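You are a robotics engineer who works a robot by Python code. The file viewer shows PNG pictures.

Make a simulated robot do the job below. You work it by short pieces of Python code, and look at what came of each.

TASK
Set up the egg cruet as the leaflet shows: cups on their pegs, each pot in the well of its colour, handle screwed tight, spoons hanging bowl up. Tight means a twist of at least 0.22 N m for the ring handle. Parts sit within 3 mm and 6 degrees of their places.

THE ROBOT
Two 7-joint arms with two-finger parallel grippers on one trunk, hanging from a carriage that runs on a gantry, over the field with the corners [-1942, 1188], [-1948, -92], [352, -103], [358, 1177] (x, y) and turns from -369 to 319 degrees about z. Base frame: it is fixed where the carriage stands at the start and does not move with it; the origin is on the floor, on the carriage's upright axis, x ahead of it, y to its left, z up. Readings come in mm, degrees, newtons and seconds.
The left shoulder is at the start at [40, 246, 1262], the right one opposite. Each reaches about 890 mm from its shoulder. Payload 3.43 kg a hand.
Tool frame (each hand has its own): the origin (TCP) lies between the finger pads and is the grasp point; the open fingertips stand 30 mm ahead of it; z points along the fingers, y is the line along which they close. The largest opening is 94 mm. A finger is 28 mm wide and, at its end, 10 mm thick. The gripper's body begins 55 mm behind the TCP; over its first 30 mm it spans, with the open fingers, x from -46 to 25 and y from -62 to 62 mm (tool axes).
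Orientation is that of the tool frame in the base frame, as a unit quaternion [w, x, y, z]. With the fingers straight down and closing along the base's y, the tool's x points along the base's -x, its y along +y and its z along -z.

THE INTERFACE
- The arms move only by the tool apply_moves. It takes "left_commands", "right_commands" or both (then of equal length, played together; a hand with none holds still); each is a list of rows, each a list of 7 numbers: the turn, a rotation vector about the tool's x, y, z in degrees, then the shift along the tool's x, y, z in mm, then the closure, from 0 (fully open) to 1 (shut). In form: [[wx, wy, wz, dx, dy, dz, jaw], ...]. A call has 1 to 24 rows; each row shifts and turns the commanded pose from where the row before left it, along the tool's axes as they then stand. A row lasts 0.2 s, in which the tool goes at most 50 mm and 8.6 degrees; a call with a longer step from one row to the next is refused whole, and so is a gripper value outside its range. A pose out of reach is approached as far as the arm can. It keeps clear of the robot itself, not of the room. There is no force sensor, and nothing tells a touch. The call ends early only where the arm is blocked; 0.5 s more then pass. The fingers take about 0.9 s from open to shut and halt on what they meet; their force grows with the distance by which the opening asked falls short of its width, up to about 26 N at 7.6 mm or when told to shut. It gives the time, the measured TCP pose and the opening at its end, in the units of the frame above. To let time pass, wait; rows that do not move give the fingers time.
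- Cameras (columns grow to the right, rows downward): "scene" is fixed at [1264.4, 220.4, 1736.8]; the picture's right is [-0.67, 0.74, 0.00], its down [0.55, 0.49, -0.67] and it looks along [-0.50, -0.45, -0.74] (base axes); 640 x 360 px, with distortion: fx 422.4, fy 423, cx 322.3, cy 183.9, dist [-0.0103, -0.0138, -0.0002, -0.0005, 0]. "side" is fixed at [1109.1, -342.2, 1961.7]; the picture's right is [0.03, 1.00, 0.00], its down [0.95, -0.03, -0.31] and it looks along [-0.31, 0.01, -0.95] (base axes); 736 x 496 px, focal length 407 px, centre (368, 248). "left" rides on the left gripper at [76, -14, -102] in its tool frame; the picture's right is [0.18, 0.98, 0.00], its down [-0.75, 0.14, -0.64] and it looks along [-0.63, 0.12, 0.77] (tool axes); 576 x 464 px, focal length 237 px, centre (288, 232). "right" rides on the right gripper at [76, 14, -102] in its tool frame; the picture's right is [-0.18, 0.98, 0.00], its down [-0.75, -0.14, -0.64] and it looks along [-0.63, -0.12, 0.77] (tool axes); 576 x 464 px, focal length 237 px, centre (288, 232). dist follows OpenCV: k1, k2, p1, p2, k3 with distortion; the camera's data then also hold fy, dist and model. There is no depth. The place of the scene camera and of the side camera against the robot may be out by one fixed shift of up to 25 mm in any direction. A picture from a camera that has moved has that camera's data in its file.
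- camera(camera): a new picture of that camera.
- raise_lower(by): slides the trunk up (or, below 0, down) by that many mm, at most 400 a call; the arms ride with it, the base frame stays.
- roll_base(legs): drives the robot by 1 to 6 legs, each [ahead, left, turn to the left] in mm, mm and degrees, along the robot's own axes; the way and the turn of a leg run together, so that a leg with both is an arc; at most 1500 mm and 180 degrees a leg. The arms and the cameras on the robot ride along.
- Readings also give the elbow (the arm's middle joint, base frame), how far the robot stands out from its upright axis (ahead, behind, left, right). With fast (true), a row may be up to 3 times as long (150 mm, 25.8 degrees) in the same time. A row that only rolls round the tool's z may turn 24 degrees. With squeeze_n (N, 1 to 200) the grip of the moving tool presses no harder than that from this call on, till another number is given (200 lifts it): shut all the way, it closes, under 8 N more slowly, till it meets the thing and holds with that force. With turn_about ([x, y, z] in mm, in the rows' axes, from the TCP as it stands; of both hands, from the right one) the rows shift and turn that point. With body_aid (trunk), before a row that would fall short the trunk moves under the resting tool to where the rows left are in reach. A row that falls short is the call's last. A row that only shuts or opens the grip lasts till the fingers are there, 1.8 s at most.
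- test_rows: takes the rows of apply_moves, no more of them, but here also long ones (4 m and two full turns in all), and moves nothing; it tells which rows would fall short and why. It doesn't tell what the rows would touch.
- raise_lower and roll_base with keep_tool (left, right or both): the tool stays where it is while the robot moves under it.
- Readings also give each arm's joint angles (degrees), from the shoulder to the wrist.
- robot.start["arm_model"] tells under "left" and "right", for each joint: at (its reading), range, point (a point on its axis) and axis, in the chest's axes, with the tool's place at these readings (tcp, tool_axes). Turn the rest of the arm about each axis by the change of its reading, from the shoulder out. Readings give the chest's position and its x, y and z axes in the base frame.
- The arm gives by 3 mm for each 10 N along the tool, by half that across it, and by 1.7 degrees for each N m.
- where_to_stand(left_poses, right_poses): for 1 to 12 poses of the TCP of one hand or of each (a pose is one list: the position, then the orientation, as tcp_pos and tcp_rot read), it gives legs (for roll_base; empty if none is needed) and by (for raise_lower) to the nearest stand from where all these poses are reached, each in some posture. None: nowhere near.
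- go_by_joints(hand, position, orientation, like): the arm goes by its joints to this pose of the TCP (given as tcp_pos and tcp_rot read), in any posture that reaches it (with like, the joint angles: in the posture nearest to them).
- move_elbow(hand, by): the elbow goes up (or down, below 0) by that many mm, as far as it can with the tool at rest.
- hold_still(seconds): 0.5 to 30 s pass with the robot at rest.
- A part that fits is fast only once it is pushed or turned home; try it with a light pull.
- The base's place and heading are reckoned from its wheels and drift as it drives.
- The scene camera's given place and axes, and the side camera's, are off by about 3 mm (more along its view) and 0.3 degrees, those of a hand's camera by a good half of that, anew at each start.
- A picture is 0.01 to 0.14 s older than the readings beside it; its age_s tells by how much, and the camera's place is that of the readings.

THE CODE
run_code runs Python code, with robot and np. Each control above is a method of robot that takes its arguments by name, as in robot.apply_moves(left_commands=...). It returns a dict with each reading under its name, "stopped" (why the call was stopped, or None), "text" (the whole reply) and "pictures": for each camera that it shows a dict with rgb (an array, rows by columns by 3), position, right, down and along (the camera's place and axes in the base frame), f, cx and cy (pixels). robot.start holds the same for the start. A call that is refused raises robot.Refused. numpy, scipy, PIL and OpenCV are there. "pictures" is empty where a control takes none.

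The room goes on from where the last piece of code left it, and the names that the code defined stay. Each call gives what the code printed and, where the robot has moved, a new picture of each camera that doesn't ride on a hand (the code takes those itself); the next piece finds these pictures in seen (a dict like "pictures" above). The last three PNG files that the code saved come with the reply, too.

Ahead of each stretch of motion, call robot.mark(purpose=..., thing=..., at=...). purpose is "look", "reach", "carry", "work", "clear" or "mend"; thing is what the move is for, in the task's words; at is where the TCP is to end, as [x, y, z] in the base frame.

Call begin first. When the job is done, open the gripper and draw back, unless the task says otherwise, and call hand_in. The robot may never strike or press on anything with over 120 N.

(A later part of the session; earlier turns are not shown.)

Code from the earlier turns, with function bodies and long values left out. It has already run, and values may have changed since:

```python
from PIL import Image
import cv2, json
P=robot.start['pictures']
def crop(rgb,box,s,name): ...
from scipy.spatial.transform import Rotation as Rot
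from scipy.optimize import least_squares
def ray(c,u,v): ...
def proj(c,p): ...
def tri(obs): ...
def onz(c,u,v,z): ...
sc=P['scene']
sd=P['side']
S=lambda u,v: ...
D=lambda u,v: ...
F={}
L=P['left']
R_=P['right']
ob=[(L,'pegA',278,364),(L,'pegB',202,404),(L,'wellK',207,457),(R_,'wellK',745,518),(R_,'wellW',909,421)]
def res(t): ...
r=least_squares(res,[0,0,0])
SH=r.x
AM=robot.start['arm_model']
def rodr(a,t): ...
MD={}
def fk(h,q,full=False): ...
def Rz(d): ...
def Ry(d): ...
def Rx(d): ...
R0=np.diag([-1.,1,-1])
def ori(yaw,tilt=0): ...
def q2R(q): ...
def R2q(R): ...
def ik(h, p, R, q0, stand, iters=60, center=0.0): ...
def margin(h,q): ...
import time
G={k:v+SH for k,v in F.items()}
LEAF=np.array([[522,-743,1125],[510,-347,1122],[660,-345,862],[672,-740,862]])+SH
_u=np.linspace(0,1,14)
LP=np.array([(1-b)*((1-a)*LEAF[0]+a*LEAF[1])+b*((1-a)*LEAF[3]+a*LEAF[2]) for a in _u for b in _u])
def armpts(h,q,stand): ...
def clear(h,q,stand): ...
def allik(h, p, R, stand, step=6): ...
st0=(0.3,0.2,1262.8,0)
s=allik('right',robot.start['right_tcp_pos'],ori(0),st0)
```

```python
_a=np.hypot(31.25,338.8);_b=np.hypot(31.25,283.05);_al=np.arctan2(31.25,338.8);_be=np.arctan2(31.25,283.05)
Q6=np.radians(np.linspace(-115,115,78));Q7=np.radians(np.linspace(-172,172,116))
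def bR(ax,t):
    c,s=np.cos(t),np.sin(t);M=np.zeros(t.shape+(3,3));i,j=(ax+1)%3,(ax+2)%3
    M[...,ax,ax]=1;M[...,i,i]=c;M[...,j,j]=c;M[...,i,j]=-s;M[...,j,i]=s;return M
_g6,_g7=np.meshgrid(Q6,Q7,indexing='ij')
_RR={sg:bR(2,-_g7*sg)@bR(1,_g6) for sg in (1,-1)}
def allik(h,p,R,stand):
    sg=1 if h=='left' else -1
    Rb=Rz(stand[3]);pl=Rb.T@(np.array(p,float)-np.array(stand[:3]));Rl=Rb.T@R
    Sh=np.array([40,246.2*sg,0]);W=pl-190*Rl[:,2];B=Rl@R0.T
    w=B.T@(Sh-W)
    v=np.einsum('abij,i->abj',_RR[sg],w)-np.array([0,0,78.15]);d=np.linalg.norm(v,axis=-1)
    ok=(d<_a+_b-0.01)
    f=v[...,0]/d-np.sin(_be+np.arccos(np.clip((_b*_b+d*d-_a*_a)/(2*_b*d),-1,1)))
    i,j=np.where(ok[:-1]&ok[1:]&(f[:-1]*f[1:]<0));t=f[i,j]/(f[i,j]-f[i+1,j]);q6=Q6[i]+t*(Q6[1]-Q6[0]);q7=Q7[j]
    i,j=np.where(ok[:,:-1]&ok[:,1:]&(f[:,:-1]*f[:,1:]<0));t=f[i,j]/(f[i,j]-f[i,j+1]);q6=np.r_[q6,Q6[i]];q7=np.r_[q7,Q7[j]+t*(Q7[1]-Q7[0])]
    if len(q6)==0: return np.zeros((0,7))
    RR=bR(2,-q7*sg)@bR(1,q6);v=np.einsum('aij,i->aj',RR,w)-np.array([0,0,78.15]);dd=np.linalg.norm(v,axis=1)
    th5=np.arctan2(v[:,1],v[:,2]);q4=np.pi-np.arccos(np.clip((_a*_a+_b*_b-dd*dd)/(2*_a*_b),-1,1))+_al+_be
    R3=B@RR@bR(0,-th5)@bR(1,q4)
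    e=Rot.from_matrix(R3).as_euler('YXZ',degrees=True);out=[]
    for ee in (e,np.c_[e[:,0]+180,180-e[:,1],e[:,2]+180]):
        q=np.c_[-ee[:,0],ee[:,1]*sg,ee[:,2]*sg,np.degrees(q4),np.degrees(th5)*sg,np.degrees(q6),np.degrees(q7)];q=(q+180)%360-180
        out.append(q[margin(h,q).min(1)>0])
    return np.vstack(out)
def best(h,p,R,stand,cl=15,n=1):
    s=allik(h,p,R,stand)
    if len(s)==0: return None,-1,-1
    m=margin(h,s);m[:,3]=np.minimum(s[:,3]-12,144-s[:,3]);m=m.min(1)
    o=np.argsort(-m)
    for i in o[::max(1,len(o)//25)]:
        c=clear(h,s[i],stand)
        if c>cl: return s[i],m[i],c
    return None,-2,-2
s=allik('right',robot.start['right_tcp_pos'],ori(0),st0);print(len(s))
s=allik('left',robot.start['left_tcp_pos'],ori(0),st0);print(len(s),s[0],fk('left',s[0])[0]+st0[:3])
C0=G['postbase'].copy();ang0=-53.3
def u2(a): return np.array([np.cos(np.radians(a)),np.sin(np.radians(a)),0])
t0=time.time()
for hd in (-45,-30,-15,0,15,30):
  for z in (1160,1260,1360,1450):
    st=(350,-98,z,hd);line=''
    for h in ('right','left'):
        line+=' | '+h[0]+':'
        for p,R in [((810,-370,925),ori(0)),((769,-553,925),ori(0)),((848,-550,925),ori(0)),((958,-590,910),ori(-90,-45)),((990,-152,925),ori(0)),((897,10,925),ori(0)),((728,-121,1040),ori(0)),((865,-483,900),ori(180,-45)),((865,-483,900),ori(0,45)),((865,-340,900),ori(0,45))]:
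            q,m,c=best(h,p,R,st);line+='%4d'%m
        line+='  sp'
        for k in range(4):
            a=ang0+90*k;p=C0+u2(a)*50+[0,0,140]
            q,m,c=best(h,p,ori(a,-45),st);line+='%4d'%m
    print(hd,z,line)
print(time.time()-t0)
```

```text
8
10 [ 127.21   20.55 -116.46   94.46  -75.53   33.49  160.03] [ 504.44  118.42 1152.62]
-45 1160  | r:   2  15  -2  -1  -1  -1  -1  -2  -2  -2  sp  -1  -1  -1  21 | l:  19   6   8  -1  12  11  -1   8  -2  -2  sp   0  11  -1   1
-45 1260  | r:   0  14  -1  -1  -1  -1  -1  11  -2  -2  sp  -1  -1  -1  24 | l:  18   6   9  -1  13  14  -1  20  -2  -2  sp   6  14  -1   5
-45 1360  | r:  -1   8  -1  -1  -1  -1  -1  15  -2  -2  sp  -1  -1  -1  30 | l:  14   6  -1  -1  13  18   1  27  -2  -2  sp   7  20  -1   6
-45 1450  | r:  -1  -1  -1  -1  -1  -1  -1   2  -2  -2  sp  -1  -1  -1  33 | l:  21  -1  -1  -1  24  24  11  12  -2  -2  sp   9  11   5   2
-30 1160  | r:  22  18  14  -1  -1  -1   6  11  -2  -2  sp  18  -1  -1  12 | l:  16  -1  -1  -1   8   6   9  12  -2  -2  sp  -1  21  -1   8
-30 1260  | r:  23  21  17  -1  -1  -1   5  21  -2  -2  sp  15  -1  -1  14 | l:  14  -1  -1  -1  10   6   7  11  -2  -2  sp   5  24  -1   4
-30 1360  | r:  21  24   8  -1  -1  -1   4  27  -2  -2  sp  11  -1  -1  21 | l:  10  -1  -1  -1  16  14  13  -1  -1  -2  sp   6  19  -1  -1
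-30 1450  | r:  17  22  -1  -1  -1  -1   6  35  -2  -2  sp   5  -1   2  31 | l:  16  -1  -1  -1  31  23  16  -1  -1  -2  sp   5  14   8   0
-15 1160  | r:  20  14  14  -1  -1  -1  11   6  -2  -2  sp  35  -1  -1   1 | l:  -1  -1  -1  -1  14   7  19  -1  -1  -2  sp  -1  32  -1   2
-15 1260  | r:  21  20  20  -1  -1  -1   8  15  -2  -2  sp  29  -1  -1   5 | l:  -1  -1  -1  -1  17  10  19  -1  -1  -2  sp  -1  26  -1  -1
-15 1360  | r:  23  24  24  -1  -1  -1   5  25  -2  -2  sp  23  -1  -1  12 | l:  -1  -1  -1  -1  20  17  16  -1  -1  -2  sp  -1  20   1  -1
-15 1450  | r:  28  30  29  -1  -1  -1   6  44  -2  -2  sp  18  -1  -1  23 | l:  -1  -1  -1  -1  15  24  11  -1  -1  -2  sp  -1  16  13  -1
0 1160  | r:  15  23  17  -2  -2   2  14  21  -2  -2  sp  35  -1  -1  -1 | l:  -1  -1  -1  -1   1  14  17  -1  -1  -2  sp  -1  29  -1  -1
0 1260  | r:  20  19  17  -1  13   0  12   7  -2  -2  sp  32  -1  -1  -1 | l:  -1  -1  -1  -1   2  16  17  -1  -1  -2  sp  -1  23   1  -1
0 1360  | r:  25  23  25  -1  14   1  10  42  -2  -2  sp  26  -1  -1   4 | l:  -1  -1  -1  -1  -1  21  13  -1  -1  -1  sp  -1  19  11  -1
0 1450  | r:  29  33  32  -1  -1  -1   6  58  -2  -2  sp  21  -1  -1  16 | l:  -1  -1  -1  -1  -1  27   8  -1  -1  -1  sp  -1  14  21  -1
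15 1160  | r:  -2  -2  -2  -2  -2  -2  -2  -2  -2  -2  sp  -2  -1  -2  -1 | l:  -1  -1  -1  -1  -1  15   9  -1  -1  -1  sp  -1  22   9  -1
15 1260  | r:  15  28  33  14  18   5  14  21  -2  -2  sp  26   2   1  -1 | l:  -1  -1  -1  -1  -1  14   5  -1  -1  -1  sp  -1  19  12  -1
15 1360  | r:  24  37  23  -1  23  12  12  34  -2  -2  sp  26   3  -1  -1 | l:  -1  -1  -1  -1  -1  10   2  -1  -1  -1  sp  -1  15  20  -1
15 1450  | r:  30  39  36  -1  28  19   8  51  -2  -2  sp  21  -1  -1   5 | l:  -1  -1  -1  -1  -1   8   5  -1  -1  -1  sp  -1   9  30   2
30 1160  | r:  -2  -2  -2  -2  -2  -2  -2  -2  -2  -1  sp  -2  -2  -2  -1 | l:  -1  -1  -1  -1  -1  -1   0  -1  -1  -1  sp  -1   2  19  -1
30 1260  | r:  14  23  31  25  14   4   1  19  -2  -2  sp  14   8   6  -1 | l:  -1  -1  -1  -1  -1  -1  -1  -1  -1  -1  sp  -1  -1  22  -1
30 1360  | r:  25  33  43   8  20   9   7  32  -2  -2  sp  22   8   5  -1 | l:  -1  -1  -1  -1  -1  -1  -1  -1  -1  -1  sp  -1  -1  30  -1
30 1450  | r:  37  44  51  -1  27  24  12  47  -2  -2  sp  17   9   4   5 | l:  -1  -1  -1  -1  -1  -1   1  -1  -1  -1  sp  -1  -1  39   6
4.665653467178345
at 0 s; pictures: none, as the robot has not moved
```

```python
def best2(h,p,R,st):
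    a=best(h,p,R,st);b=best(h,p,R@Rz(180),st)
    return a,b
for tl in (30,45):
 print('place tilt',tl)
 for hd in (-45,-30,-15,0,15,30,45):
  for z in (1260,1360,1460):
    st=(350,-98,z,hd);line=''
    for h in ('right','left'):
        line+=' | '+h[0]+' pick:'
        for p in [(865,-483,895),(865,-340,895)]:
            a,b=best2(h,p,ori(0,90-tl),st);line+='%3d/%-3d'%(a[1],b[1])
        line+='  sp'
        for k in range(4):
            an=ang0+90*k;p=C0+u2(an)*50+[0,0,150]
            a,b=best2(h,p,ori(an,-tl),st);line+='%3d/%-3d'%(a[1],b[1])
    print('%3d'%hd,z,line)
```

```text
place tilt 30
-45 1260  | r pick: -2/-2  -2/2    sp -1/-1  -1/-1  -1/-1  18/18  | l pick: -2/18  -2/8    sp 11/10   7/7   -1/-1  -1/-1 
-45 1360  | r pick: -2/-2  -2/-2   sp -1/-1  -1/-1  -1/-1  20/20  | l pick: -2/24  -2/18   sp 11/10  13/14  -1/-1   7/7  
-45 1460  | r pick: -1/-1  -2/-2   sp -1/-1  -1/-1   0/0   24/24  | l pick: -1/-1  -2/34   sp 14/15  15/25   1/1    7/7  
-30 1260  | r pick: -2/-2  -2/10   sp 14/14  -1/-1  -1/-1  21/20  | l pick: -2/9   -2/16   sp 14/14  18/18  -1/-1  10/10 
-30 1360  | r pick: -2/-2  -2/10   sp 11/12  -1/-1  -1/-1  26/26  | l pick: -1/-1  -2/28   sp 15/15  24/24  -1/-1  13/13 
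-30 1460  | r pick: -2/0   -2/4    sp  6/7   -1/-1   6/6   34/34  | l pick: -1/-1  -2/21   sp 15/15  18/32   6/6    9/9  
-15 1260  | r pick: -2/-2  -2/17   sp 32/32  -1/-1  -1/-1  10/10  | l pick: -1/-1  -2/20   sp 12/13  27/25  -1/-1  10/10 
-15 1360  | r pick: -2/-2  -2/14   sp 26/31  -1/-1  -1/-1  16/16  | l pick: -1/-1  -2/14   sp 12/12  23/30   1/1    5/5  
-15 1460  | r pick: -2/2   -2/9    sp 21/30  -1/-1  -2/-2  27/27  | l pick: -1/-1  -1/-1   sp 10/10  19/32  15/15   4/4  
  0 1260  | r pick: -2/9   -2/7    sp 30/32   5/5    4/4   -1/-1  | l pick: -1/-1  -2/3    sp -1/-1  26/30   5/5    1/2  
  0 1360  | r pick: -2/4   -2/3    sp 29/31   5/5    0/1    6/6   | l pick: -1/-1  -1/-1   sp -1/-1  21/29  12/12  -1/-1 
  0 1460  | r pick: -2/7   -2/10   sp 23/33   1/1   -1/-1  18/18  | l pick: -1/-1  -1/-1   sp -1/-1  17/29  24/24   1/1  
 15 1260  | r pick: -2/10  -2/-2   sp 20/20  14/13  10/10  -1/-1  | l pick: -1/-1  -1/-1   sp -1/-1  19/20  17/17  -1/-1 
 15 1360  | r pick: -2/5   -2/-2   sp 26/26  14/14   9/9   -1/-1  | l pick: -1/-1  -1/-1   sp -1/-1  15/17  22/23  -1/-1 
 15 1460  | r pick: -2/1   -2/8    sp 25/35  15/15   7/7    9/9   | l pick: -1/-1  -1/-1   sp -1/-1  11/13  33/33   6/6  
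 30 1260  | r pick: -2/17  -2/12   sp  9/9   14/14   9/9   -1/-1  | l pick: -1/-1  -1/-1   sp -1/-1  -1/-1  27/27  -1/-1 
 30 1360  | r pick: -2/13  -2/-2   sp 15/15  15/15  12/12  -1/-1  | l pick: -1/-1  -1/-1   sp -1/-1  -1/-1  28/28  -1/-1 
 30 1460  | r pick: -2/0   -2/6    sp 23/26  17/16   8/8    2/2   | l pick: -1/-1  -1/-1   sp -1/-1  -1/-1  31/31   9/9  
 45 1260  | r pick: -2/8   -2/10   sp -1/-1  11/14  -1/-1  -1/-1  | l pick: -1/-1  -1/-1   sp -1/-1  -1/-1  14/14  -1/-1 
 45 1360  | r pick: -2/8   -2/1    sp  7/7    9/11   6/6   -1/-1  | l pick: -1/-1  -1/-1   sp -1/-1  -1/-1  15/15  -1/-1 
 45 1460  | r pick: -2/5   -2/-2   sp 17/18  15/15   7/7   -1/-1  | l pick: -1/-1  -1/-1   sp -1/-1  -1/-1  18/18   1/1  
place tilt 45
-45 1260  | r pick: -2/8   -2/14   sp -1/-1  -1/-1  -1/-1  24/24  | l pick: -2/21  -2/12   sp  4/6   14/13  -1/-1   4/4  
-45 1360  | r pick: -2/12  -2/14   sp -1/-1  -1/-1  -1/-1  30/30  | l pick: -2/27  -2/24   sp  8/8   20/21  -1/-1   6/6  
-45 1460  | r pick: -1/-1  -2/9    sp -1/-1  -1/-1  -1/-1  34/34  | l pick: -1/-1  -2/41   sp  9/10  11/33   5/5    2/2  
-30 1260  | r pick: -2/5   -2/30   sp 15/15  -1/-1  -1/-1  14/14  | l pick: -2/10  -2/18   sp  4/3   24/24  -1/-1   3/3  
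-30 1360  | r pick: -2/25  -2/33   sp 11/11  -1/-1  -1/-1  21/21  | l pick: -1/-1  -2/32   sp  6/6   21/29  -1/-1   1/1  
-30 1460  | r pick: -2/35  -2/31   sp  5/5   -1/-1   2/2   32/32  | l pick: -1/-1  -2/26   sp  5/5   14/36   8/8    0/-1 
-15 1260  | r pick: -2/20  -2/34   sp 29/34  -1/-1  -1/-1   4/4   | l pick: -1/-1  -2/20   sp -1/-1  26/32  -1/-1  -1/-1 
-15 1360  | r pick: -2/35  -2/42   sp 24/33  -1/-1  -1/-1  12/11  | l pick: -1/-1  -2/17   sp -1/-1  20/32   0/0   -1/-1 
-15 1460  | r pick: -2/48  -2/47   sp 18/30  -1/-1  -1/-1  23/24  | l pick: -1/-1  -2/3    sp -1/-1  16/32  13/14  -1/-1 
  0 1260  | r pick: -2/16  -2/26   sp 33/36  -1/-1  -1/-1  -1/-1  | l pick: -1/-1  -2/3    sp -1/-1  25/32   0/0   -1/-1 
  0 1360  | r pick: -2/43  -2/38   sp 26/35  -1/-1  -1/-1   2/3   | l pick: -1/-1  -1/-1   sp -1/-1  20/31   9/9   -1/-1 
  0 1460  | r pick: -2/61  -2/56   sp 21/35  -1/-1  -1/-1  16/16  | l pick: -1/-1  -1/-1   sp -1/-1  14/29  21/22  -1/-1 
 15 1260  | r pick: -2/22  -2/15   sp 25/25   1/1   -1/0   -1/-1  | l pick: -1/-1  -1/-1   sp -1/-1  19/19  12/12  -1/-1 
 15 1360  | r pick: -2/35  -2/29   sp 26/32   3/3   -1/-1  -1/-1  | l pick: -1/-1  -1/-1   sp -1/-1  15/15  19/19  -1/-1 
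 15 1460  | r pick: -2/54  -2/48   sp 21/39  -1/-1  -1/-1   5/9   | l pick: -1/-1  -1/-1   sp -1/-1   9/9   30/31   2/2  
 30 1260  | r pick: -2/20  -2/9    sp 14/14   5/6   10/8   -1/-1  | l pick: -1/-1  -1/-1   sp -1/-1  -1/-1  22/22  -1/-1 
 30 1360  | r pick: -2/33  -2/24   sp 21/21   9/9    5/6   -1/-1  | l pick: -1/-1  -1/-1   sp -1/-1  -1/-1  29/29  -1/-1 
 30 1460  | r pick: -2/47  -2/43   sp 17/33   9/10   4/4    5/5   | l pick: -1/-1  -1/-1   sp -1/-1  -1/-1  39/40   6/6  
 45 1260  | r pick: -2/20  -2/7    sp  5/6    7/7    4/4   -1/-1  | l pick: -1/-1  -1/-1   sp -1/-1  -1/-1  24/24  -1/-1 
 45 1360  | r pick: -2/22  -2/23   sp 14/14   9/9    8/8   -1/-1  | l pick: -1/-1  -1/-1   sp -1/-1  -1/-1  26/26  -1/-1 
 45 1460  | r pick: -2/30  -2/35   sp 22/24  13/12   3/3    3/3   | l pick: -1/-1  -1/-1   sp -1/-1  -1/-1  27/27  -1/-1
at 0 s; pictures: none, as the robot has not moved
```

```python
def showfam(h,p,R,st,n=6):
    s=allik(h,p,R,st)
    if len(s)==0: print('  none');return
    el=np.array([Rz(st[3])@fk(h,q,True)[2][3]+st[:3] for q in s]);o=np.argsort(el[:,2]);s=s[o];el=el[o]
    for i in np.unique(np.linspace(0,len(s)-1,n).astype(int)): print('  ',s[i].round(0),el[i].round(0),'m%.0f c%.0f'%(margin(h,s[i]).min(),clear(h,s[i],st)))
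for st in [(350,-98,1380,25),(350,-98,1460,25)]:
    print('STAND',st)
    for nm,p,R in [('cup1',(810,-370,935),ori(0)),('cup2',(769,-553,930),ori(0)),('cup4 25',(958,-585,905),ori(90,25)),('pegA 56',(650,-111,940),ori(0,-56)@Rz(0)),('pegA 56f',(650,-111,940),ori(180,-56)),('pegB',(718,-186,945),ori(0)),('pegC',(738,-56,945),ori(0)),('post',(728,-121,1050),ori(0)),('pepper',(990,-152,935),ori(0)),('salt',(897,10,930),ori(0))]:
        print(nm);showfam('right',p,R,st,5)
```

```text
STAND (350, -98, 1380, 25)
cup1
   [  -7.   -7.   37.  118.   -2. -108.  -10.] [ 466. -294. 1041.] m7 c-27
   [   3.  -15.   53.  117.  -35. -110.    4.] [ 497. -231. 1048.] m5 c10
   [ -7.  73. -15. 113. -76. -24. 136.] [ 642. -589. 1272.] m8 c100
   [ 106.   80. -145.  116.  -52.  -13.  145.] [ 703. -569. 1376.] m2 c100
   [-60. 142. -14. 118.  -5.  -4. 166.] [ 801. -394. 1486.] m5 c100
cup2
   [   0.   -2.   68.  110.   -3. -108.  -40.] [ 508. -315. 1040.] m7 c-35
   [ -14.   11.   45.  106.   53. -112.  -69.] [ 473. -405. 1056.] m3 c-44
   [ 86.  23. 124. 106.  59. -11. 169.] [ 828. -317. 1344.] m3 c66
   [-65. 137. -43. 109.  24.   0. 151.] [ 795. -435. 1456.] m1 c66
   [134.  57. 139. 110.   2.   3. 139.] [ 738. -516. 1479.] m8 c66
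cup4 25
   [  28.   29.   71.   49.   -1. -103. -133.] [ 701. -417. 1138.] m12 c62
   [  29.   31.   77.   45.  -27. -102. -112.] [ 700. -429. 1143.] m13 c62
   [ 29.  37.  79.  34. -50. -99. -91.] [ 701. -460. 1163.] m16 c62
   [  55.   67. -100.   30.  -54.   52.   -1.] [ 734. -520. 1282.] m28 c62
   [  77.   72. -144.   48.  -10.   56.   37.] [ 728. -542. 1327.] m3 c62
pegA 56
   [ 57.  36. -91.  89. -84.  28. 163.] [ 787. -357. 1222.] m0 c68
   [ 61.  36. -97.  90. -79.  31. 165.] [ 795. -354. 1236.] m5 c68
   [  65.   36. -103.   92.  -74.   34.  167.] [ 802. -350. 1252.] m5 c68
   [  70.   35. -110.   93.  -68.   37.  169.] [ 809. -343. 1269.] m3 c68
   [  91.   24. -147.   99.  -26.   49. -170.] [ 829. -278. 1360.] m0 c67
pegA 56f
   [-28.   9. -57. 119.  83. -16. 171.] [ 372. -388. 1072.] m1 c58
   [-34.   4. -50. 120.  75. -13. 169.] [ 332. -378. 1088.] m3 c68
   [-42.  -3. -42. 121.  63.  -8. 166.] [ 285. -355. 1114.] m6 c68
   [-48. -10. -36. 122.  53.  -5. 163.] [ 252. -328. 1139.] m9 c68
   [-56. -23. -27. 123.  36.  -1. 158.] [ 214. -274. 1184.] m0 c68
pegB
   [ -22.   -1.   -1.  130.   -3. -108.   28.] [ 401. -342. 1054.] m7 c7
   [ -21.   -9.    7.  129.  -20. -108.   34.] [ 386. -297. 1056.] m7 c27
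   [ -18.   16.  -16.  129.   31. -109.   17.] [ 459. -415. 1060.] m6 c-27
   [ -13.   26.  -27.  128.   50. -111.   10.] [ 508. -445. 1071.] m4 c-40
   [  98.   41. -141.  128.  -48.  -21. -169.] [ 821. -381. 1395.] m3 c110
pegC
   [  -5.    1.  -19.  115.   -3. -110.   46.] [ 487. -299. 1040.] m5 c-6
   [  -1.    9.  -30.  115.   23. -111.   34.] [ 529. -331. 1043.] m4 c-42
   [   5.   16.  -40.  114.   42. -113.   25.] [ 569. -346. 1052.] m2 c-50
   [  87.   27. -119.  112.  -62.  -13. -163.] [ 829. -289. 1348.] m9 c110
   [ 106.   10. -147.  114.  -34.   -4. -151.] [ 807. -200. 1448.] m0 c110
post
   [  97.   42. -112.  132.  -74.   -7. -157.] [ 822. -376. 1401.] m10 c195
   [ 100.   41. -115.  132.  -71.   -7. -157.] [ 822. -371. 1414.] m12 c195
   [ 110.   36. -128.  132.  -60.   -4. -155.] [ 818. -349. 1461.] m12 c195
   [ 115.   32. -135.  133.  -53.   -3. -154.] [ 812. -333. 1488.] m11 c195
   [ 122.   25. -144.  133.  -43.   -1. -152.] [ 797. -301. 1527.] m3 c195
pepper
   [  23.    3.    7.   79.    1. -102.   16.] [ 646. -257. 1081.] m13 c52
   [  28.   -0.   22.   73.  -48. -103.   52.] [ 660. -237. 1093.] m12 c70
   [  64.  -22.   76.   62.   82.  -22. -100.] [ 717.  -88. 1247.] m1 c100
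   [  82.  -21.  111.   68.   65.    1. -114.] [ 741.  -82. 1323.] m2 c100
   [  98.  -11.  146.   75.   38.   19. -135.] [ 776. -121. 1400.] m1 c100
salt
   [  21.   -5.  -12.   80.    0. -102.   37.] [ 612. -210. 1077.] m13 c61
   [  22.   -8.   -2.   78.  -32. -103.   61.] [ 612. -195. 1082.] m12 c70
   [  26.  -11.    7.   72.  -60. -105.   82.] [ 625. -177. 1095.] m10 c87
   [ 62.  19. -74.  63. -83. -26. 154.] [ 793. -252. 1234.] m1 c95
   [  98.    6. -146.   77.  -36.   18. -169.] [ 806. -179. 1401.] m1 c95
STAND (350, -98, 1460, 25)
cup1
   [ -6.  -9.  44. 106. -24. -96.   4.] [ 465. -280. 1122.] m14 c-15
   [ -2. -10.  51. 104. -45. -97.  18.] [ 482. -267. 1122.] m13 c-4
   [-12.  47.   2.  98. -83. -43. 115.] [ 578. -538. 1229.] m1 c52
   [  70.  -14.  118.  102.   61.  -26. -151.] [ 746. -121. 1331.] m9 c100
   [  90.    5.  147.  105.   34.  -12. -169.] [ 815. -207. 1436.] m0 c100
cup2
   [ -1.  -3.  67.  98.  -2. -95. -40.] [ 499. -311. 1120.] m20 c-41
   [ -4.   2.  54.  95.  48. -96. -76.] [ 501. -341. 1122.] m19 c-40
   [  46.    7.  102.   88.   83.  -43. -162.] [ 733. -269. 1225.] m1 c66
   [-45.  56.  25.  92. -65. -24.  91.] [ 514. -611. 1314.] m19 c66
   [-63. 109. -18.  98.  -7.   0. 133.] [ 721. -554. 1479.] m3 c66
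cup4 25
  none
pegA 56
   [ 51.  28. -92.  71. -84.  25. 151.] [ 766. -321. 1261.] m0 c68
   [  56.   28. -102.   74.  -76.   31.  155.] [ 779. -316. 1281.] m8 c68
   [  63.   27. -113.   77.  -66.   38.  160.] [ 793. -306. 1304.] m12 c68
   [  69.   25. -125.   80.  -55.   43.  167.] [ 804. -293. 1328.] m5 c68
   [  73.  -20.  143.   72.   80.   29. -112.] [ 726.  -88. 1343.] m3 c68
pegA 56f
   [ -22.   11.  -59.  102.   81.  -19. -171.] [ 404. -389. 1142.] m1 c57
   [  43.   24. -121.  108.  -26. -113.  -16.] [ 727. -319. 1216.] m2 c68
   [  47.   22. -127.  109.  -16. -112.  -21.] [ 737. -306. 1226.] m3 c68
   [  52.   18. -137.  109.    4. -112.  -31.] [ 749. -276. 1241.] m3 c68
   [  56.   13. -146.  109.   21. -112.  -40.] [ 753. -245. 1252.] m1 c67
pegB
   [-18. -12.  16. 116. -53. -97.  58.] [ 394. -280. 1135.] m11 c22
   [-16. -15.  21. 114. -64. -99.  64.] [ 400. -259. 1135.] m8 c32
   [ -13.   19.  -29.  114.   71. -100.  -13.] [ 489. -408. 1136.] m13 c-46
   [ -13.  -19.   27.  113.  -76. -101.   70.] [ 409. -233. 1137.] m4 c45
   [ 53.  52. -97. 114. -64. -34. 171.] [ 762. -452. 1319.] m1 c110
pegC
   [ -7.   2. -19. 105.  -2. -97.  46.] [ 481. -311. 1120.] m18 c-13
   [ -7.  -3. -10. 103. -30. -98.  64.] [ 471. -289. 1121.] m17 c9
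   [  -5.   -8.   -2.  101.  -54. -100.   80.] [ 471. -260. 1123.] m15 c32
   [  -2.  -14.    6.   97.  -76. -104.   94.] [ 475. -224. 1130.] m8 c63
   [  93.    9. -147.  103.  -34.   -8. -157.] [ 813. -196. 1449.] m0 c110
post
   [ -12.    3.  -13.  126.    1. -114.   37.] [ 458. -332. 1122.] m1 c-8
   [ -13.   -6.   -5.  126.  -16. -114.   43.] [ 433. -292. 1125.] m1 c29
   [  71.   43.  -97.  122.  -80.  -22. -168.] [ 807. -389. 1368.] m4 c215
   [  92.   37. -123.  124.  -62.  -16. -163.] [ 827. -351. 1453.] m9 c215
   [ 108.   24. -145.  125.  -41.  -10. -157.] [ 822. -282. 1533.] m2 c215
pepper
   [ 23.   3.   7.  66.   1. -89.  16.] [ 645. -257. 1161.] m26 c89
   [ 31.  -3.   8.  55.  58. -82. -38.] [ 668. -206. 1187.] m20 c100
   [ 43.  25. -32.  46. -75. -50. 106.] [ 755. -321. 1247.] m9 c100
   [ 65. -17.  94.  51.  66. -11. -97.] [ 734. -113. 1319.] m6 c100
   [  85.   23. -145.   62.  -35.   19.  166.] [ 826. -279. 1408.] m2 c100
salt
   [ 21.  -5. -12.  68.   0. -89.  37.] [ 612. -210. 1156.] m18 c95
   [ 26.  -1.  -8.  62. -43. -87.  76.] [ 642. -219. 1168.] m22 c95
   [ 34.   4. -19.  52. -68. -75. 106.] [ 692. -226. 1197.] m16 c95
   [ 50.  13. -59.  49. -74. -40. 134.] [ 755. -235. 1258.] m10 c95
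   [  78.   10. -126.   60.  -51.    7.  171.] [ 801. -197. 1372.] m1 c95
at 0 s; pictures: none, as the robot has not moved
```

```python
def fam(h,p,R,st,kind,free7=True,cl=35):
    s=allik(h,p,R,st)
    if free7: s=np.vstack([s,allik(h,p,R@Rz(180),st)])
    if len(s)==0: return -1
    if kind=='U1': s=s[(s[:,2]<-40)&(s[:,0]>10)&(s[:,5]>-75)]
    if kind=='U2': s=s[(s[:,1]>60)&(s[:,2]>-70)&(s[:,2]<90)]
    if kind=='D': s=s[(s[:,5]<-60)&(np.abs(s[:,2])<80)]
    if len(s)==0: return -1
    m=margin(h,s);m[:,3]=np.minimum(s[:,3]-12,144-s[:,3]);m=m.min(1);o=np.argsort(-m)
    for i in o[::max(1,len(o)//15)]:
        if clear(h,s[i],st)>cl: return m[i]
    return -2
PS=[('c1',(810,-370,940)),('c2',(769,-553,935)),('c3',(848,-550,935)),('pA',(663,-111,945)),('pB',(718,-186,945)),('pC',(738,-56,945)),('pD',(794,-131,945)),('hi',(760,-200,1040)),('pep',(990,-152,940)),('salt',(897,10,935)),('crs',(943,-226,915)),('post',(728,-121,1050))]
print([n for n,_ in PS])
for hd in (-30,-15,0,15,30):
  for z in (1160,1260,1360,1460):
    st=(350,-98,z,hd);line=''
    for h,k in (('right','U1'),('right','U2'),('left','U1'),('left','D')):
        line+=' |'+h[0]+k+''.join('%3d'%fam(h,p,ori(90),st,k) for n,p in PS)
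    print('%3d'%hd,z,line)
```

```text
['c1', 'c2', 'c3', 'pA', 'pB', 'pC', 'pD', 'hi', 'pep', 'salt', 'crs', 'post']
-30 1160  |rU1 22 17 10  8 15 -1  0 14 -1 -1 -1  7 |rU2 -1 -1 -1 -1 -1 -1 -1 -1 -1 -1 -1 -1 |lU1 21 -1 -1 -1 16  1 18 23 14  9 19  9 |lD -1 -1 -1 -1 -1 -1 -1 -1 -1 -1 -1 -1
-30 1260  |rU1 23 20 17  6 13 -1 -1 13 -1 -1 -1  5 |rU2 -1 -1 -1 -1 -1 -1 -1 -1 -1 -1 -1 -1 |lU1 21 -1 -1  3 20  6 20 23 19 15 22  7 |lD -1 -1 -1 -1 -1 -1 -1 -1 -1 -1  0 -1
-30 1360  |rU1 21 24  5  6 13 -1 -1 12 -1 -1 -1  4 |rU2 -1 -1 -1 -1 -1 -1 -1 -1 -1 -1 -1 -1 |lU1 20 -1 -1 14 24 17 20 23 23 22 25 11 |lD 11 -1 -1  3  1  2  1 -1 11  3 14 -1
-30 1460  |rU1 17 27 -1  8 13 -1 -1 11 -1 -1 -1  4 |rU2 -1 -1 -1 -1 -1 -1 -1 -1 -1 -1 -1 -1 |lU1 16 -1 -1 25 26 28 28 23 28 32 27 20 |lD 16 -1 -1 20 17 19 17  2 31 19 29  0
-15 1160  |rU1 18 14 15 20 28 10 17 26 -1 -1 -2 21 |rU2 -1  8 -1 -1 -1 -1 -1 -1 -1 -1 -1 -1 |lU1 -1 -1 -1  9 28 14 24 27 16 17 18 21 |lD -1 -1 -1 -1 -1 -1 -1 -1 -1 -1 -1 -1
-15 1260  |rU1 22 18 19 17 26  9 16 26 -1 -1  5 19 |rU2 -1  2 -1 -1 -1 -1 -1 -1 -1 -1 -1 -1 |lU1 -1 -1 -1 14 24 18 21 25 19 18 17 20 |lD -1 -1 -1 -1 -1 -1 -1 -1  5 -1  8 -1
-15 1360  |rU1 25 24 23 16 24  8 15 23 -1 -1 -1 18 |rU2 -1 -1 -1 -1 -1 -1 -1 -1 -1 -1 -1 -1 |lU1 -1 -1 -1 23 25 20 24 25 20 23 11 23 |lD -1 -1 -1  1  2  1  3 -1 19  6 14 -1
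-15 1460  |rU1 28 30 26 18 24  8 13 25 -1 -1 -1 16 |rU2 -1 -1 -1 -1 -1 -1 -1 -1 -1 -1 -1 -1 |lU1 -1 -1 -1 23 25 26 27 24 -1 29 -1 24 |lD -1 -1 -1 18 18 17 18  4 16 22  2  0
  0 1160  |rU1 11  2  2 17 18 23 24 24 -2 -2 -2 27 |rU2  9 22 16 -1 -1 -1 -1 -1 -1 -1 -1 -1 |lU1 -1 -1 -1 20 18 25 22 16 -1 20 -1 28 |lD -1 -1 -1 -1 -1 -1 -1 -1  0 -1 -1 -1
  0 1260  |rU1 16 14 16 21 22 22 23 24 14  1 21 26 |rU2  4 21 10 -1 -1 -1 -1 -1 -1 -1 -1 -1 |lU1 -1 -1 -1 24 16 25 21 14 -1 21 -1 26 |lD -1 -1 -1 -1 -1 -1 -1 -1  2 -1 -1 -1
  0 1360  |rU1 22 21 24 22 22 21 25 22  1 -1 23 23 |rU2 -1  8 -1 -1 -1 -1 -1 -1 -1 -1 -1 -1 |lU1 -1 -1 -1 23 15 24 21 14 -1 24 -1 24 |lD -1 -1 -1  1  4  2  6 -1 -1 10 -1 -1
  0 1460  |rU1 30 34 32 24 25 20 26 24 -1 -1 16 24 |rU2 -1 20 -1 -1 -1 -1 -1 -1 -1 -1 -1 -1 |lU1 -1 -1 -1 23 15 26 20 13 -1 27 -1 23 |lD -1 -1 -1 17 13 18 13  8 -1 23 -1  2
 15 1160  |rU1 -2 -2 -1 -2 -2 -2 -2 -2 -2 -2 -2 -2 |rU2 -2 -2 -2 -1 -2 -1 -2 -2 -1 -1 -2 -1 |lU1 -1 -1 -1 16  3 21  7 -1 -1 15 -1 15 |lD -1 -1 -1 -1 -1 -1 -1 -1 -1 -1 -1 -1
 15 1260  |rU1 13 24  4 11 11 25 22 12 20 22 20 14 |rU2 21 28 31 -1  1 -1 -1  7 -1 -1 -1 -1 |lU1 -1 -1 -1 14  2 20  7 -1 -1 15 -1 13 |lD -1 -1 -1 -1 -1 -1 -1 -1 -1  3 -1 -1
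 15 1360  |rU1 22 25 22 20 20 22 23 17 22 23 25 18 |rU2  6 36 14 -1 -1 -1 -1  3 -1 -1 -1 -1 |lU1 -1 -1 -1 13  2 19  6 -1 -1 11 -1 12 |lD -1 -1 -1  3  5  4  3 -1 -1  8 -1 -1
 15 1460  |rU1 30 39 36 25 26 25 27 23 24 19 30 23 |rU2 17 35 26 -1 -1 -1 -1 -1 -1 -1 -1 -1 |lU1 -1 -1 -1 14  2 19  4 -1 -1 -1 -1 11 |lD -1 -1 -1 18  5 15  4 -1 -1  8 -1  5
 30 1160  |rU1 -1 -2 -2 -1 -1 -2 -2 -2 -2 -2 -2 -2 |rU2 -2 -2 -2 -1 -1 -2 -2 -2 -2 -1 -2 -2 |lU1 -1 -1 -1  4 -1  7 -1 -1 -1 -1 -1  0 |lD -1 -1 -1 -1 -1 -1 -1 -1 -1 -1 -1 -1
 30 1260  |rU1 13 22 31 -1 -1 16 16 -1 18 21 17  1 |rU2 13 12 30 -1 -1 -1  8 -1  4 -1 12  1 |lU1 -1 -1 -1  2 -1  6 -1 -1 -1 -1 -1 -1 |lD -1 -1 -1 -1 -1 -1 -1 -1 -1 -1 -1 -1
 30 1360  |rU1 23 32 41 11 10 23 22  5 22 25 23  6 |rU2 22 30 40 -1 -1 -1 -1  5 -1 -1  7  3 |lU1 -1 -1 -1  3 -1  6 -1 -1 -1 -1 -1 -1 |lD -1 -1 -1  5 -1  7 -1 -1 -1 -1 -1 -1
 30 1460  |rU1 36 44  2 26 25 27 29 16 29 29 33 16 |rU2 36 44 51 -1 -1 -1 -1  1 -1 -1 -1 -1 |lU1 -1 -1 -1  5 -1  6 -1 -1 -1 -1 -1 -1 |lD -1 -1 -1 11 -1  6 -1 -1 -1 -1 -1  1
at 0 s; pictures: none, as the robot has not moved
```

```python
for hd in (15,20,25,30):
  for z in (1280,1320,1360,1400,1440):
    st=(350,-98,z,hd);line=''
    for b in (20,30,40):
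        R=ori(-90,-b);p=np.array([958,-580,892])-15*R[:,2]
        line+=' | b%d pick %3d'%(b,fam('right',p,R,st,'U1',False))
        for yw in (90,120):
            R=ori(yw,81-b);p=np.array([718,-186,928])-15*R[:,2]
            line+=' B%3d'%fam('right',p,R,st,'U1',False)
            p=np.array([794,-131,928])-15*R[:,2]
            line+=' D%3d'%fam('right',p,R,st,'U1',False)
    print(hd,z,line)
crop(P['side']['rgb'],(255,300,300,340),20,'a.png')
crop(P['scene']['rgb'],(162,165,207,205),20,'b.png')
```

```text
15 1280  | b20 pick   6 B -2 D -2 B -2 D -2 | b30 pick   5 B 13 D 26 B 27 D 40 | b40 pick  11 B 10 D 24 B 22 D 35
15 1320  | b20 pick   8 B -2 D -2 B -2 D -2 | b30 pick  10 B 18 D 31 B 32 D 43 | b40 pick  15 B 15 D 29 B 27 D 38
15 1360  | b20 pick  11 B -2 D -2 B -2 D -2 | b30 pick  14 B 24 D 37 B 37 D 42 | b40 pick  -1 B 20 D 34 B 32 D 40
15 1400  | b20 pick  14 B -2 D -2 B -2 D -2 | b30 pick   4 B 30 D 43 B 43 D 43 | b40 pick  -1 B 26 D 39 B 37 D 41
15 1440  | b20 pick   9 B -2 D -2 B -2 D -2 | b30 pick  -1 B 37 D 49 B 47 D 45 | b40 pick  -1 B 33 D 45 B 42 D 42
20 1280  | b20 pick   3 B -1 D -2 B -2 D -2 | b30 pick   8 B -1 D 22 B 24 D 38 | b40 pick  11 B  7 D 21 B 19 D 33
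20 1320  | b20 pick   7 B -2 D -2 B -2 D -2 | b30 pick   9 B 15 D 27 B 29 D 42 | b40 pick  17 B 12 D 25 B 24 D 37
20 1360  | b20 pick  11 B -2 D -2 B -2 D -2 | b30 pick  14 B 21 D 32 B 34 D 45 | b40 pick   8 B 17 D 31 B 29 D 41
20 1400  | b20 pick  14 B -2 D -2 B -2 D -2 | b30 pick  16 B 27 D 39 B 40 D 46 | b40 pick  -1 B 23 D 36 B 35 D 44
20 1440  | b20 pick  18 B -2 D -2 B -2 D -2 | b30 pick  -1 B 34 D 46 B 47 D 46 | b40 pick  -1 B 30 D 42 B 40 D 43
25 1280  | b20 pick   2 B -2 D -2 B -2 D -2 | b30 pick   7 B  8 D 19 B 20 D 34 | b40 pick  14 B -1 D 17 B 15 D 30
25 1320  | b20 pick   5 B -1 D -2 B -2 D -2 | b30 pick   8 B -1 D 24 B 25 D 39 | b40 pick  19 B -1 D 21 B 20 D 34
25 1360  | b20 pick  11 B -2 D -2 B -2 D -2 | b30 pick  16 B 19 D 29 B 31 D 43 | b40 pick  16 B 10 D 27 B 26 D 39
25 1400  | b20 pick  16 B -2 D -2 B -2 D -2 | b30 pick  22 B 25 D 35 B 37 D 48 | b40 pick  -1 B 21 D 32 B 32 D 44
25 1440  | b20 pick  21 B -2 D -2 B -2 D -2 | b30 pick  -1 B 32 D 42 B 44 D 48 | b40 pick  -1 B 28 D 39 B 38 D 47
30 1280  | b20 pick  -1 B -2 D -1 B -2 D -2 | b30 pick   7 B  6 D -1 B -1 D 31 | b40 pick  19 B  2 D 13 B 12 D 26
30 1320  | b20 pick  -1 B -2 D -2 B -2 D -2 | b30 pick  10 B 11 D 17 B  1 D 35 | b40 pick  25 B  7 D 18 B 17 D 31
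30 1360  | b20 pick   8 B -1 D -2 B -2 D -2 | b30 pick  19 B -1 D 26 B 28 D 40 | b40 pick  19 B  4 D 23 B 22 D 36
30 1400  | b20 pick  17 B -2 D -2 B -2 D -2 | b30 pick  26 B 24 D 32 B 34 D 46 | b40 pick  -1 B 19 D 29 B 28 D 41
30 1440  | b20 pick  26 B -2 D -2 B -2 D -2 | b30 pick  -1 B 31 D 39 B 41 D 53 | b40 pick  -1 B 26 D 35 B 35 D 47
at 0 s; pictures: a.png, b.png
```

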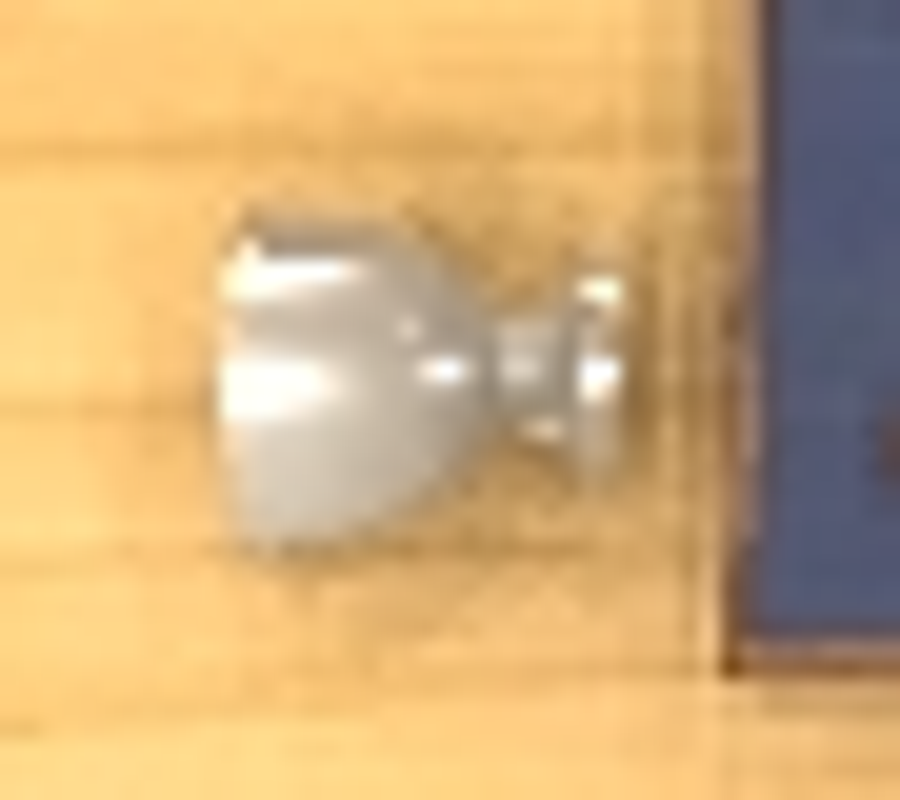

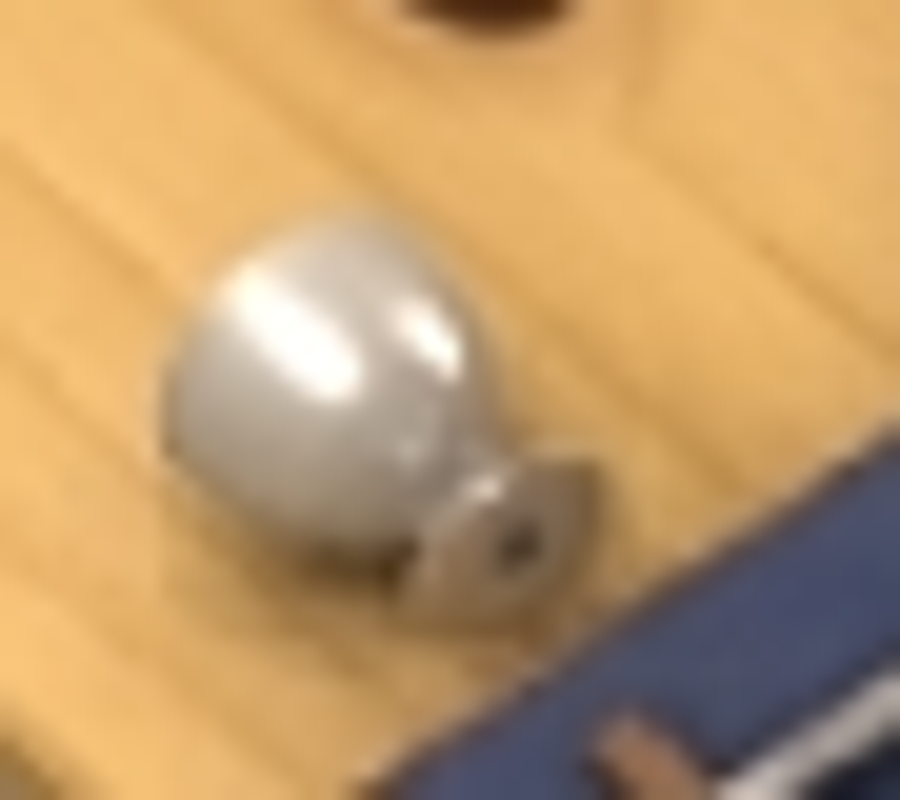

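```python
LOG=[]
def rep(r,keys=('right','left')):
    global last
    last=r;LOG.append({k:v for k,v in r.items() if k!='pictures'})
    s='t=%s stopped=%s'%(r.get('time'),r.get('stopped'))
    for h in keys:
        if h+'_tcp_pos' in r: s+='\n %s pos %s rot %s gap %s q %s el %s'%(h,r[h+'_tcp_pos'],r[h+'_tcp_rot'],r[h+'_finger_gap'],r[h+'_joint angles'],r[h+'_elbow'])
    s+='\n chest %s base %s'%(r.get('chest position'),r.get('robot x, y, heading'))
    print(s)
robot.mark(purpose='reach',thing='egg cup',at=[810,-370,935])
r=robot.raise_lower(by=140);rep(r)
th=25;d=Rz(-th/2)@np.array([347.5,-98.5,0])/(2*np.sin(np.radians(th/2))/np.radians(th));print(d)
r=robot.roll_base(legs=[[float(d[0]),float(d[1]),th]]);rep(r);print(r['text'])
```

```text
t=2.3 stopped=None
 right pos [417.6, -334.5, 1320.7] rot [-0.001, 0.001, 1.0, 0.0] gap 94.2 q [-20.6, 135.7, 30.6, 116.3, -70.0, 37.9, 144.0] el [155.0, -468.1, 1629.6]
 left pos [502.6, 118.2, 1292.5] rot [0.0, 0.0, 1.0, 0.0] gap 94.0 q [121.6, 22.4, -107.8, 92.9, -83.8, 28.7, 157.5] el [320.9, 346.3, 1563.8]
 chest [0.3, -0.2, 1401.8] base [-0.5, 1.4, -0.1]
[ 320.48 -172.75    0.  ]
t=4.7 stopped=None
 right pos [864.0, -225.9, 1321.7] rot [0.0, -0.213, 0.977, -0.001] gap 94.2 q [-20.6, 135.8, 30.7, 116.3, -70.1, 38.0, 144.0] el [682.8, -460.0, 1630.5]
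 left pos [751.5, 220.9, 1294.0] rot [0.0, -0.215, 0.977, 0.001] gap 94.0 q [121.7, 22.3, -107.8, 92.8, -83.8, 28.8, 157.4] el [490.1, 353.8, 1565.4]
 chest [343.7, -98.7, 1401.2] base [346.1, -96.5, 25.0]
time: 4.7
left_tcp_pos: [751.5, 220.9, 1294.0]
left_tcp_rot: [0.0, -0.215, 0.977, 0.001]
left_finger_gap: 94.0
left_joint angles: [121.7, 22.3, -107.8, 92.8, -83.8, 28.8, 157.4]
left_elbow: [490.1, 353.8, 1565.4]
right_tcp_pos: [864.0, -225.9, 1321.7]
right_tcp_rot: [0.0, -0.213, 0.977, -0.001]
right_finger_gap: 94.2
right_joint angles: [-20.6, 135.8, 30.7, 116.3, -70.1, 38.0, 144.0]
right_elbow: [682.8, -460.0, 1630.5]
trunk travel left (down, up): [-715.0, 66.0]
robot x, y, heading: [346.1, -96.5, 25.0]
stands out: [554.0, 94.0, 422.0, 555.0]
chest position: [343.7, -98.7, 1401.2]
chest axes: [[0.908, 0.4191, -0.0001], [-0.4191, 0.908, 0.0], [0.0001, 0.0, 1.0]]
at 5 s; pictures: scene, side
```

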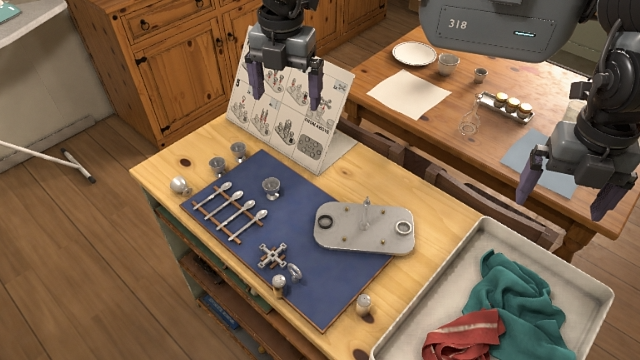

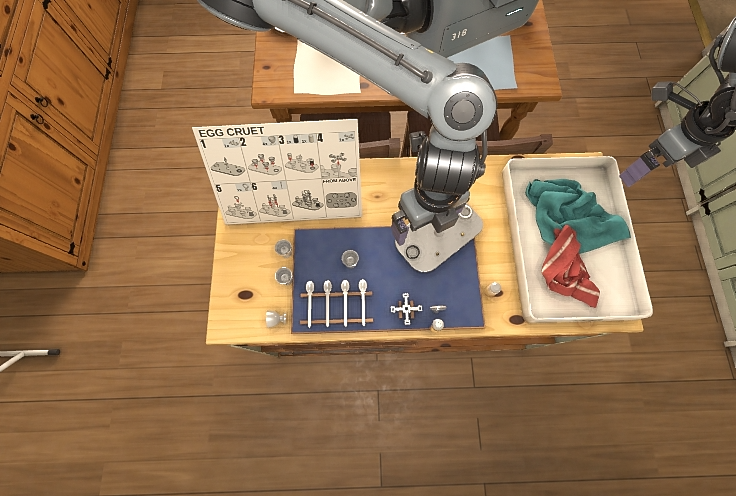

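```python
DB={}
def snap(name,cam='right',save=None,s=2,n=1):
    r=robot.camera(camera=cam);c=dict(r['pictures'][cam])
    if n>1:
        acc=c['rgb'].astype(float)
        for i in range(n-1): acc+=robot.camera(camera=cam)['pictures'][cam]['rgb']
        c['rgb']=(acc/n).round().astype(np.uint8)
    c['cam']=cam
    if cam in('left','right'):
        src=r if cam+'_tcp_pos' in r else last
        c['tp']=np.array(src[cam+'_tcp_pos']);c['tR']=q2R(src[cam+'_tcp_rot']);c['q']=np.array(src[cam+'_joint angles']);c['gap']=src[cam+'_finger_gap']
        if 'CMD' in globals() and cam in CMD: c['cp']=CMD[cam][0].copy();c['cR']=CMD[cam][1].copy()
    DB[name]=c
    if save:
        h,w=c['rgb'].shape[:2];Image.fromarray(c['rgb']).resize((int(w*s),int(h*s)),Image.BICUBIC).save(save)
    return c,r
c,r=snap('r0','right','a.png');print(r['text']);print({k:v for k,v in c.items() if k!='rgb'})
print(c['tR'].T@(c['position']-c['tp']))
c,r=snap('l0','left','b.png');print(c['tR'].T@(c['position']-c['tp']))
```

```text
taken
{'position': array([ 788.3, -244.4, 1424. ]), 'right': array([-0.24,  0.97, -0.  ]), 'down': array([0.74, 0.19, 0.64]), 'along': array([ 0.62,  0.16, -0.77]), 'f': 236.9, 'cx': 288.0, 'cy': 232.0, 'age_s': 0.019, 'cam': 'right', 'tp': array([ 864. , -225.9, 1321.7]), 'tR': array([[-0.91, -0.42,  0.  ],
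       [-0.42,  0.91, -0.  ],
       [ 0.  , -0.  , -1.  ]]), 'q': array([-20.6, 135.8,  30.7, 116.3, -70.1,  38. , 144. ]), 'gap': 94.2}
[  76.57   14.49 -102.3 ]
[  75.32  -13.86 -103.46]
at 5 s; pictures: a.png, b.png
```

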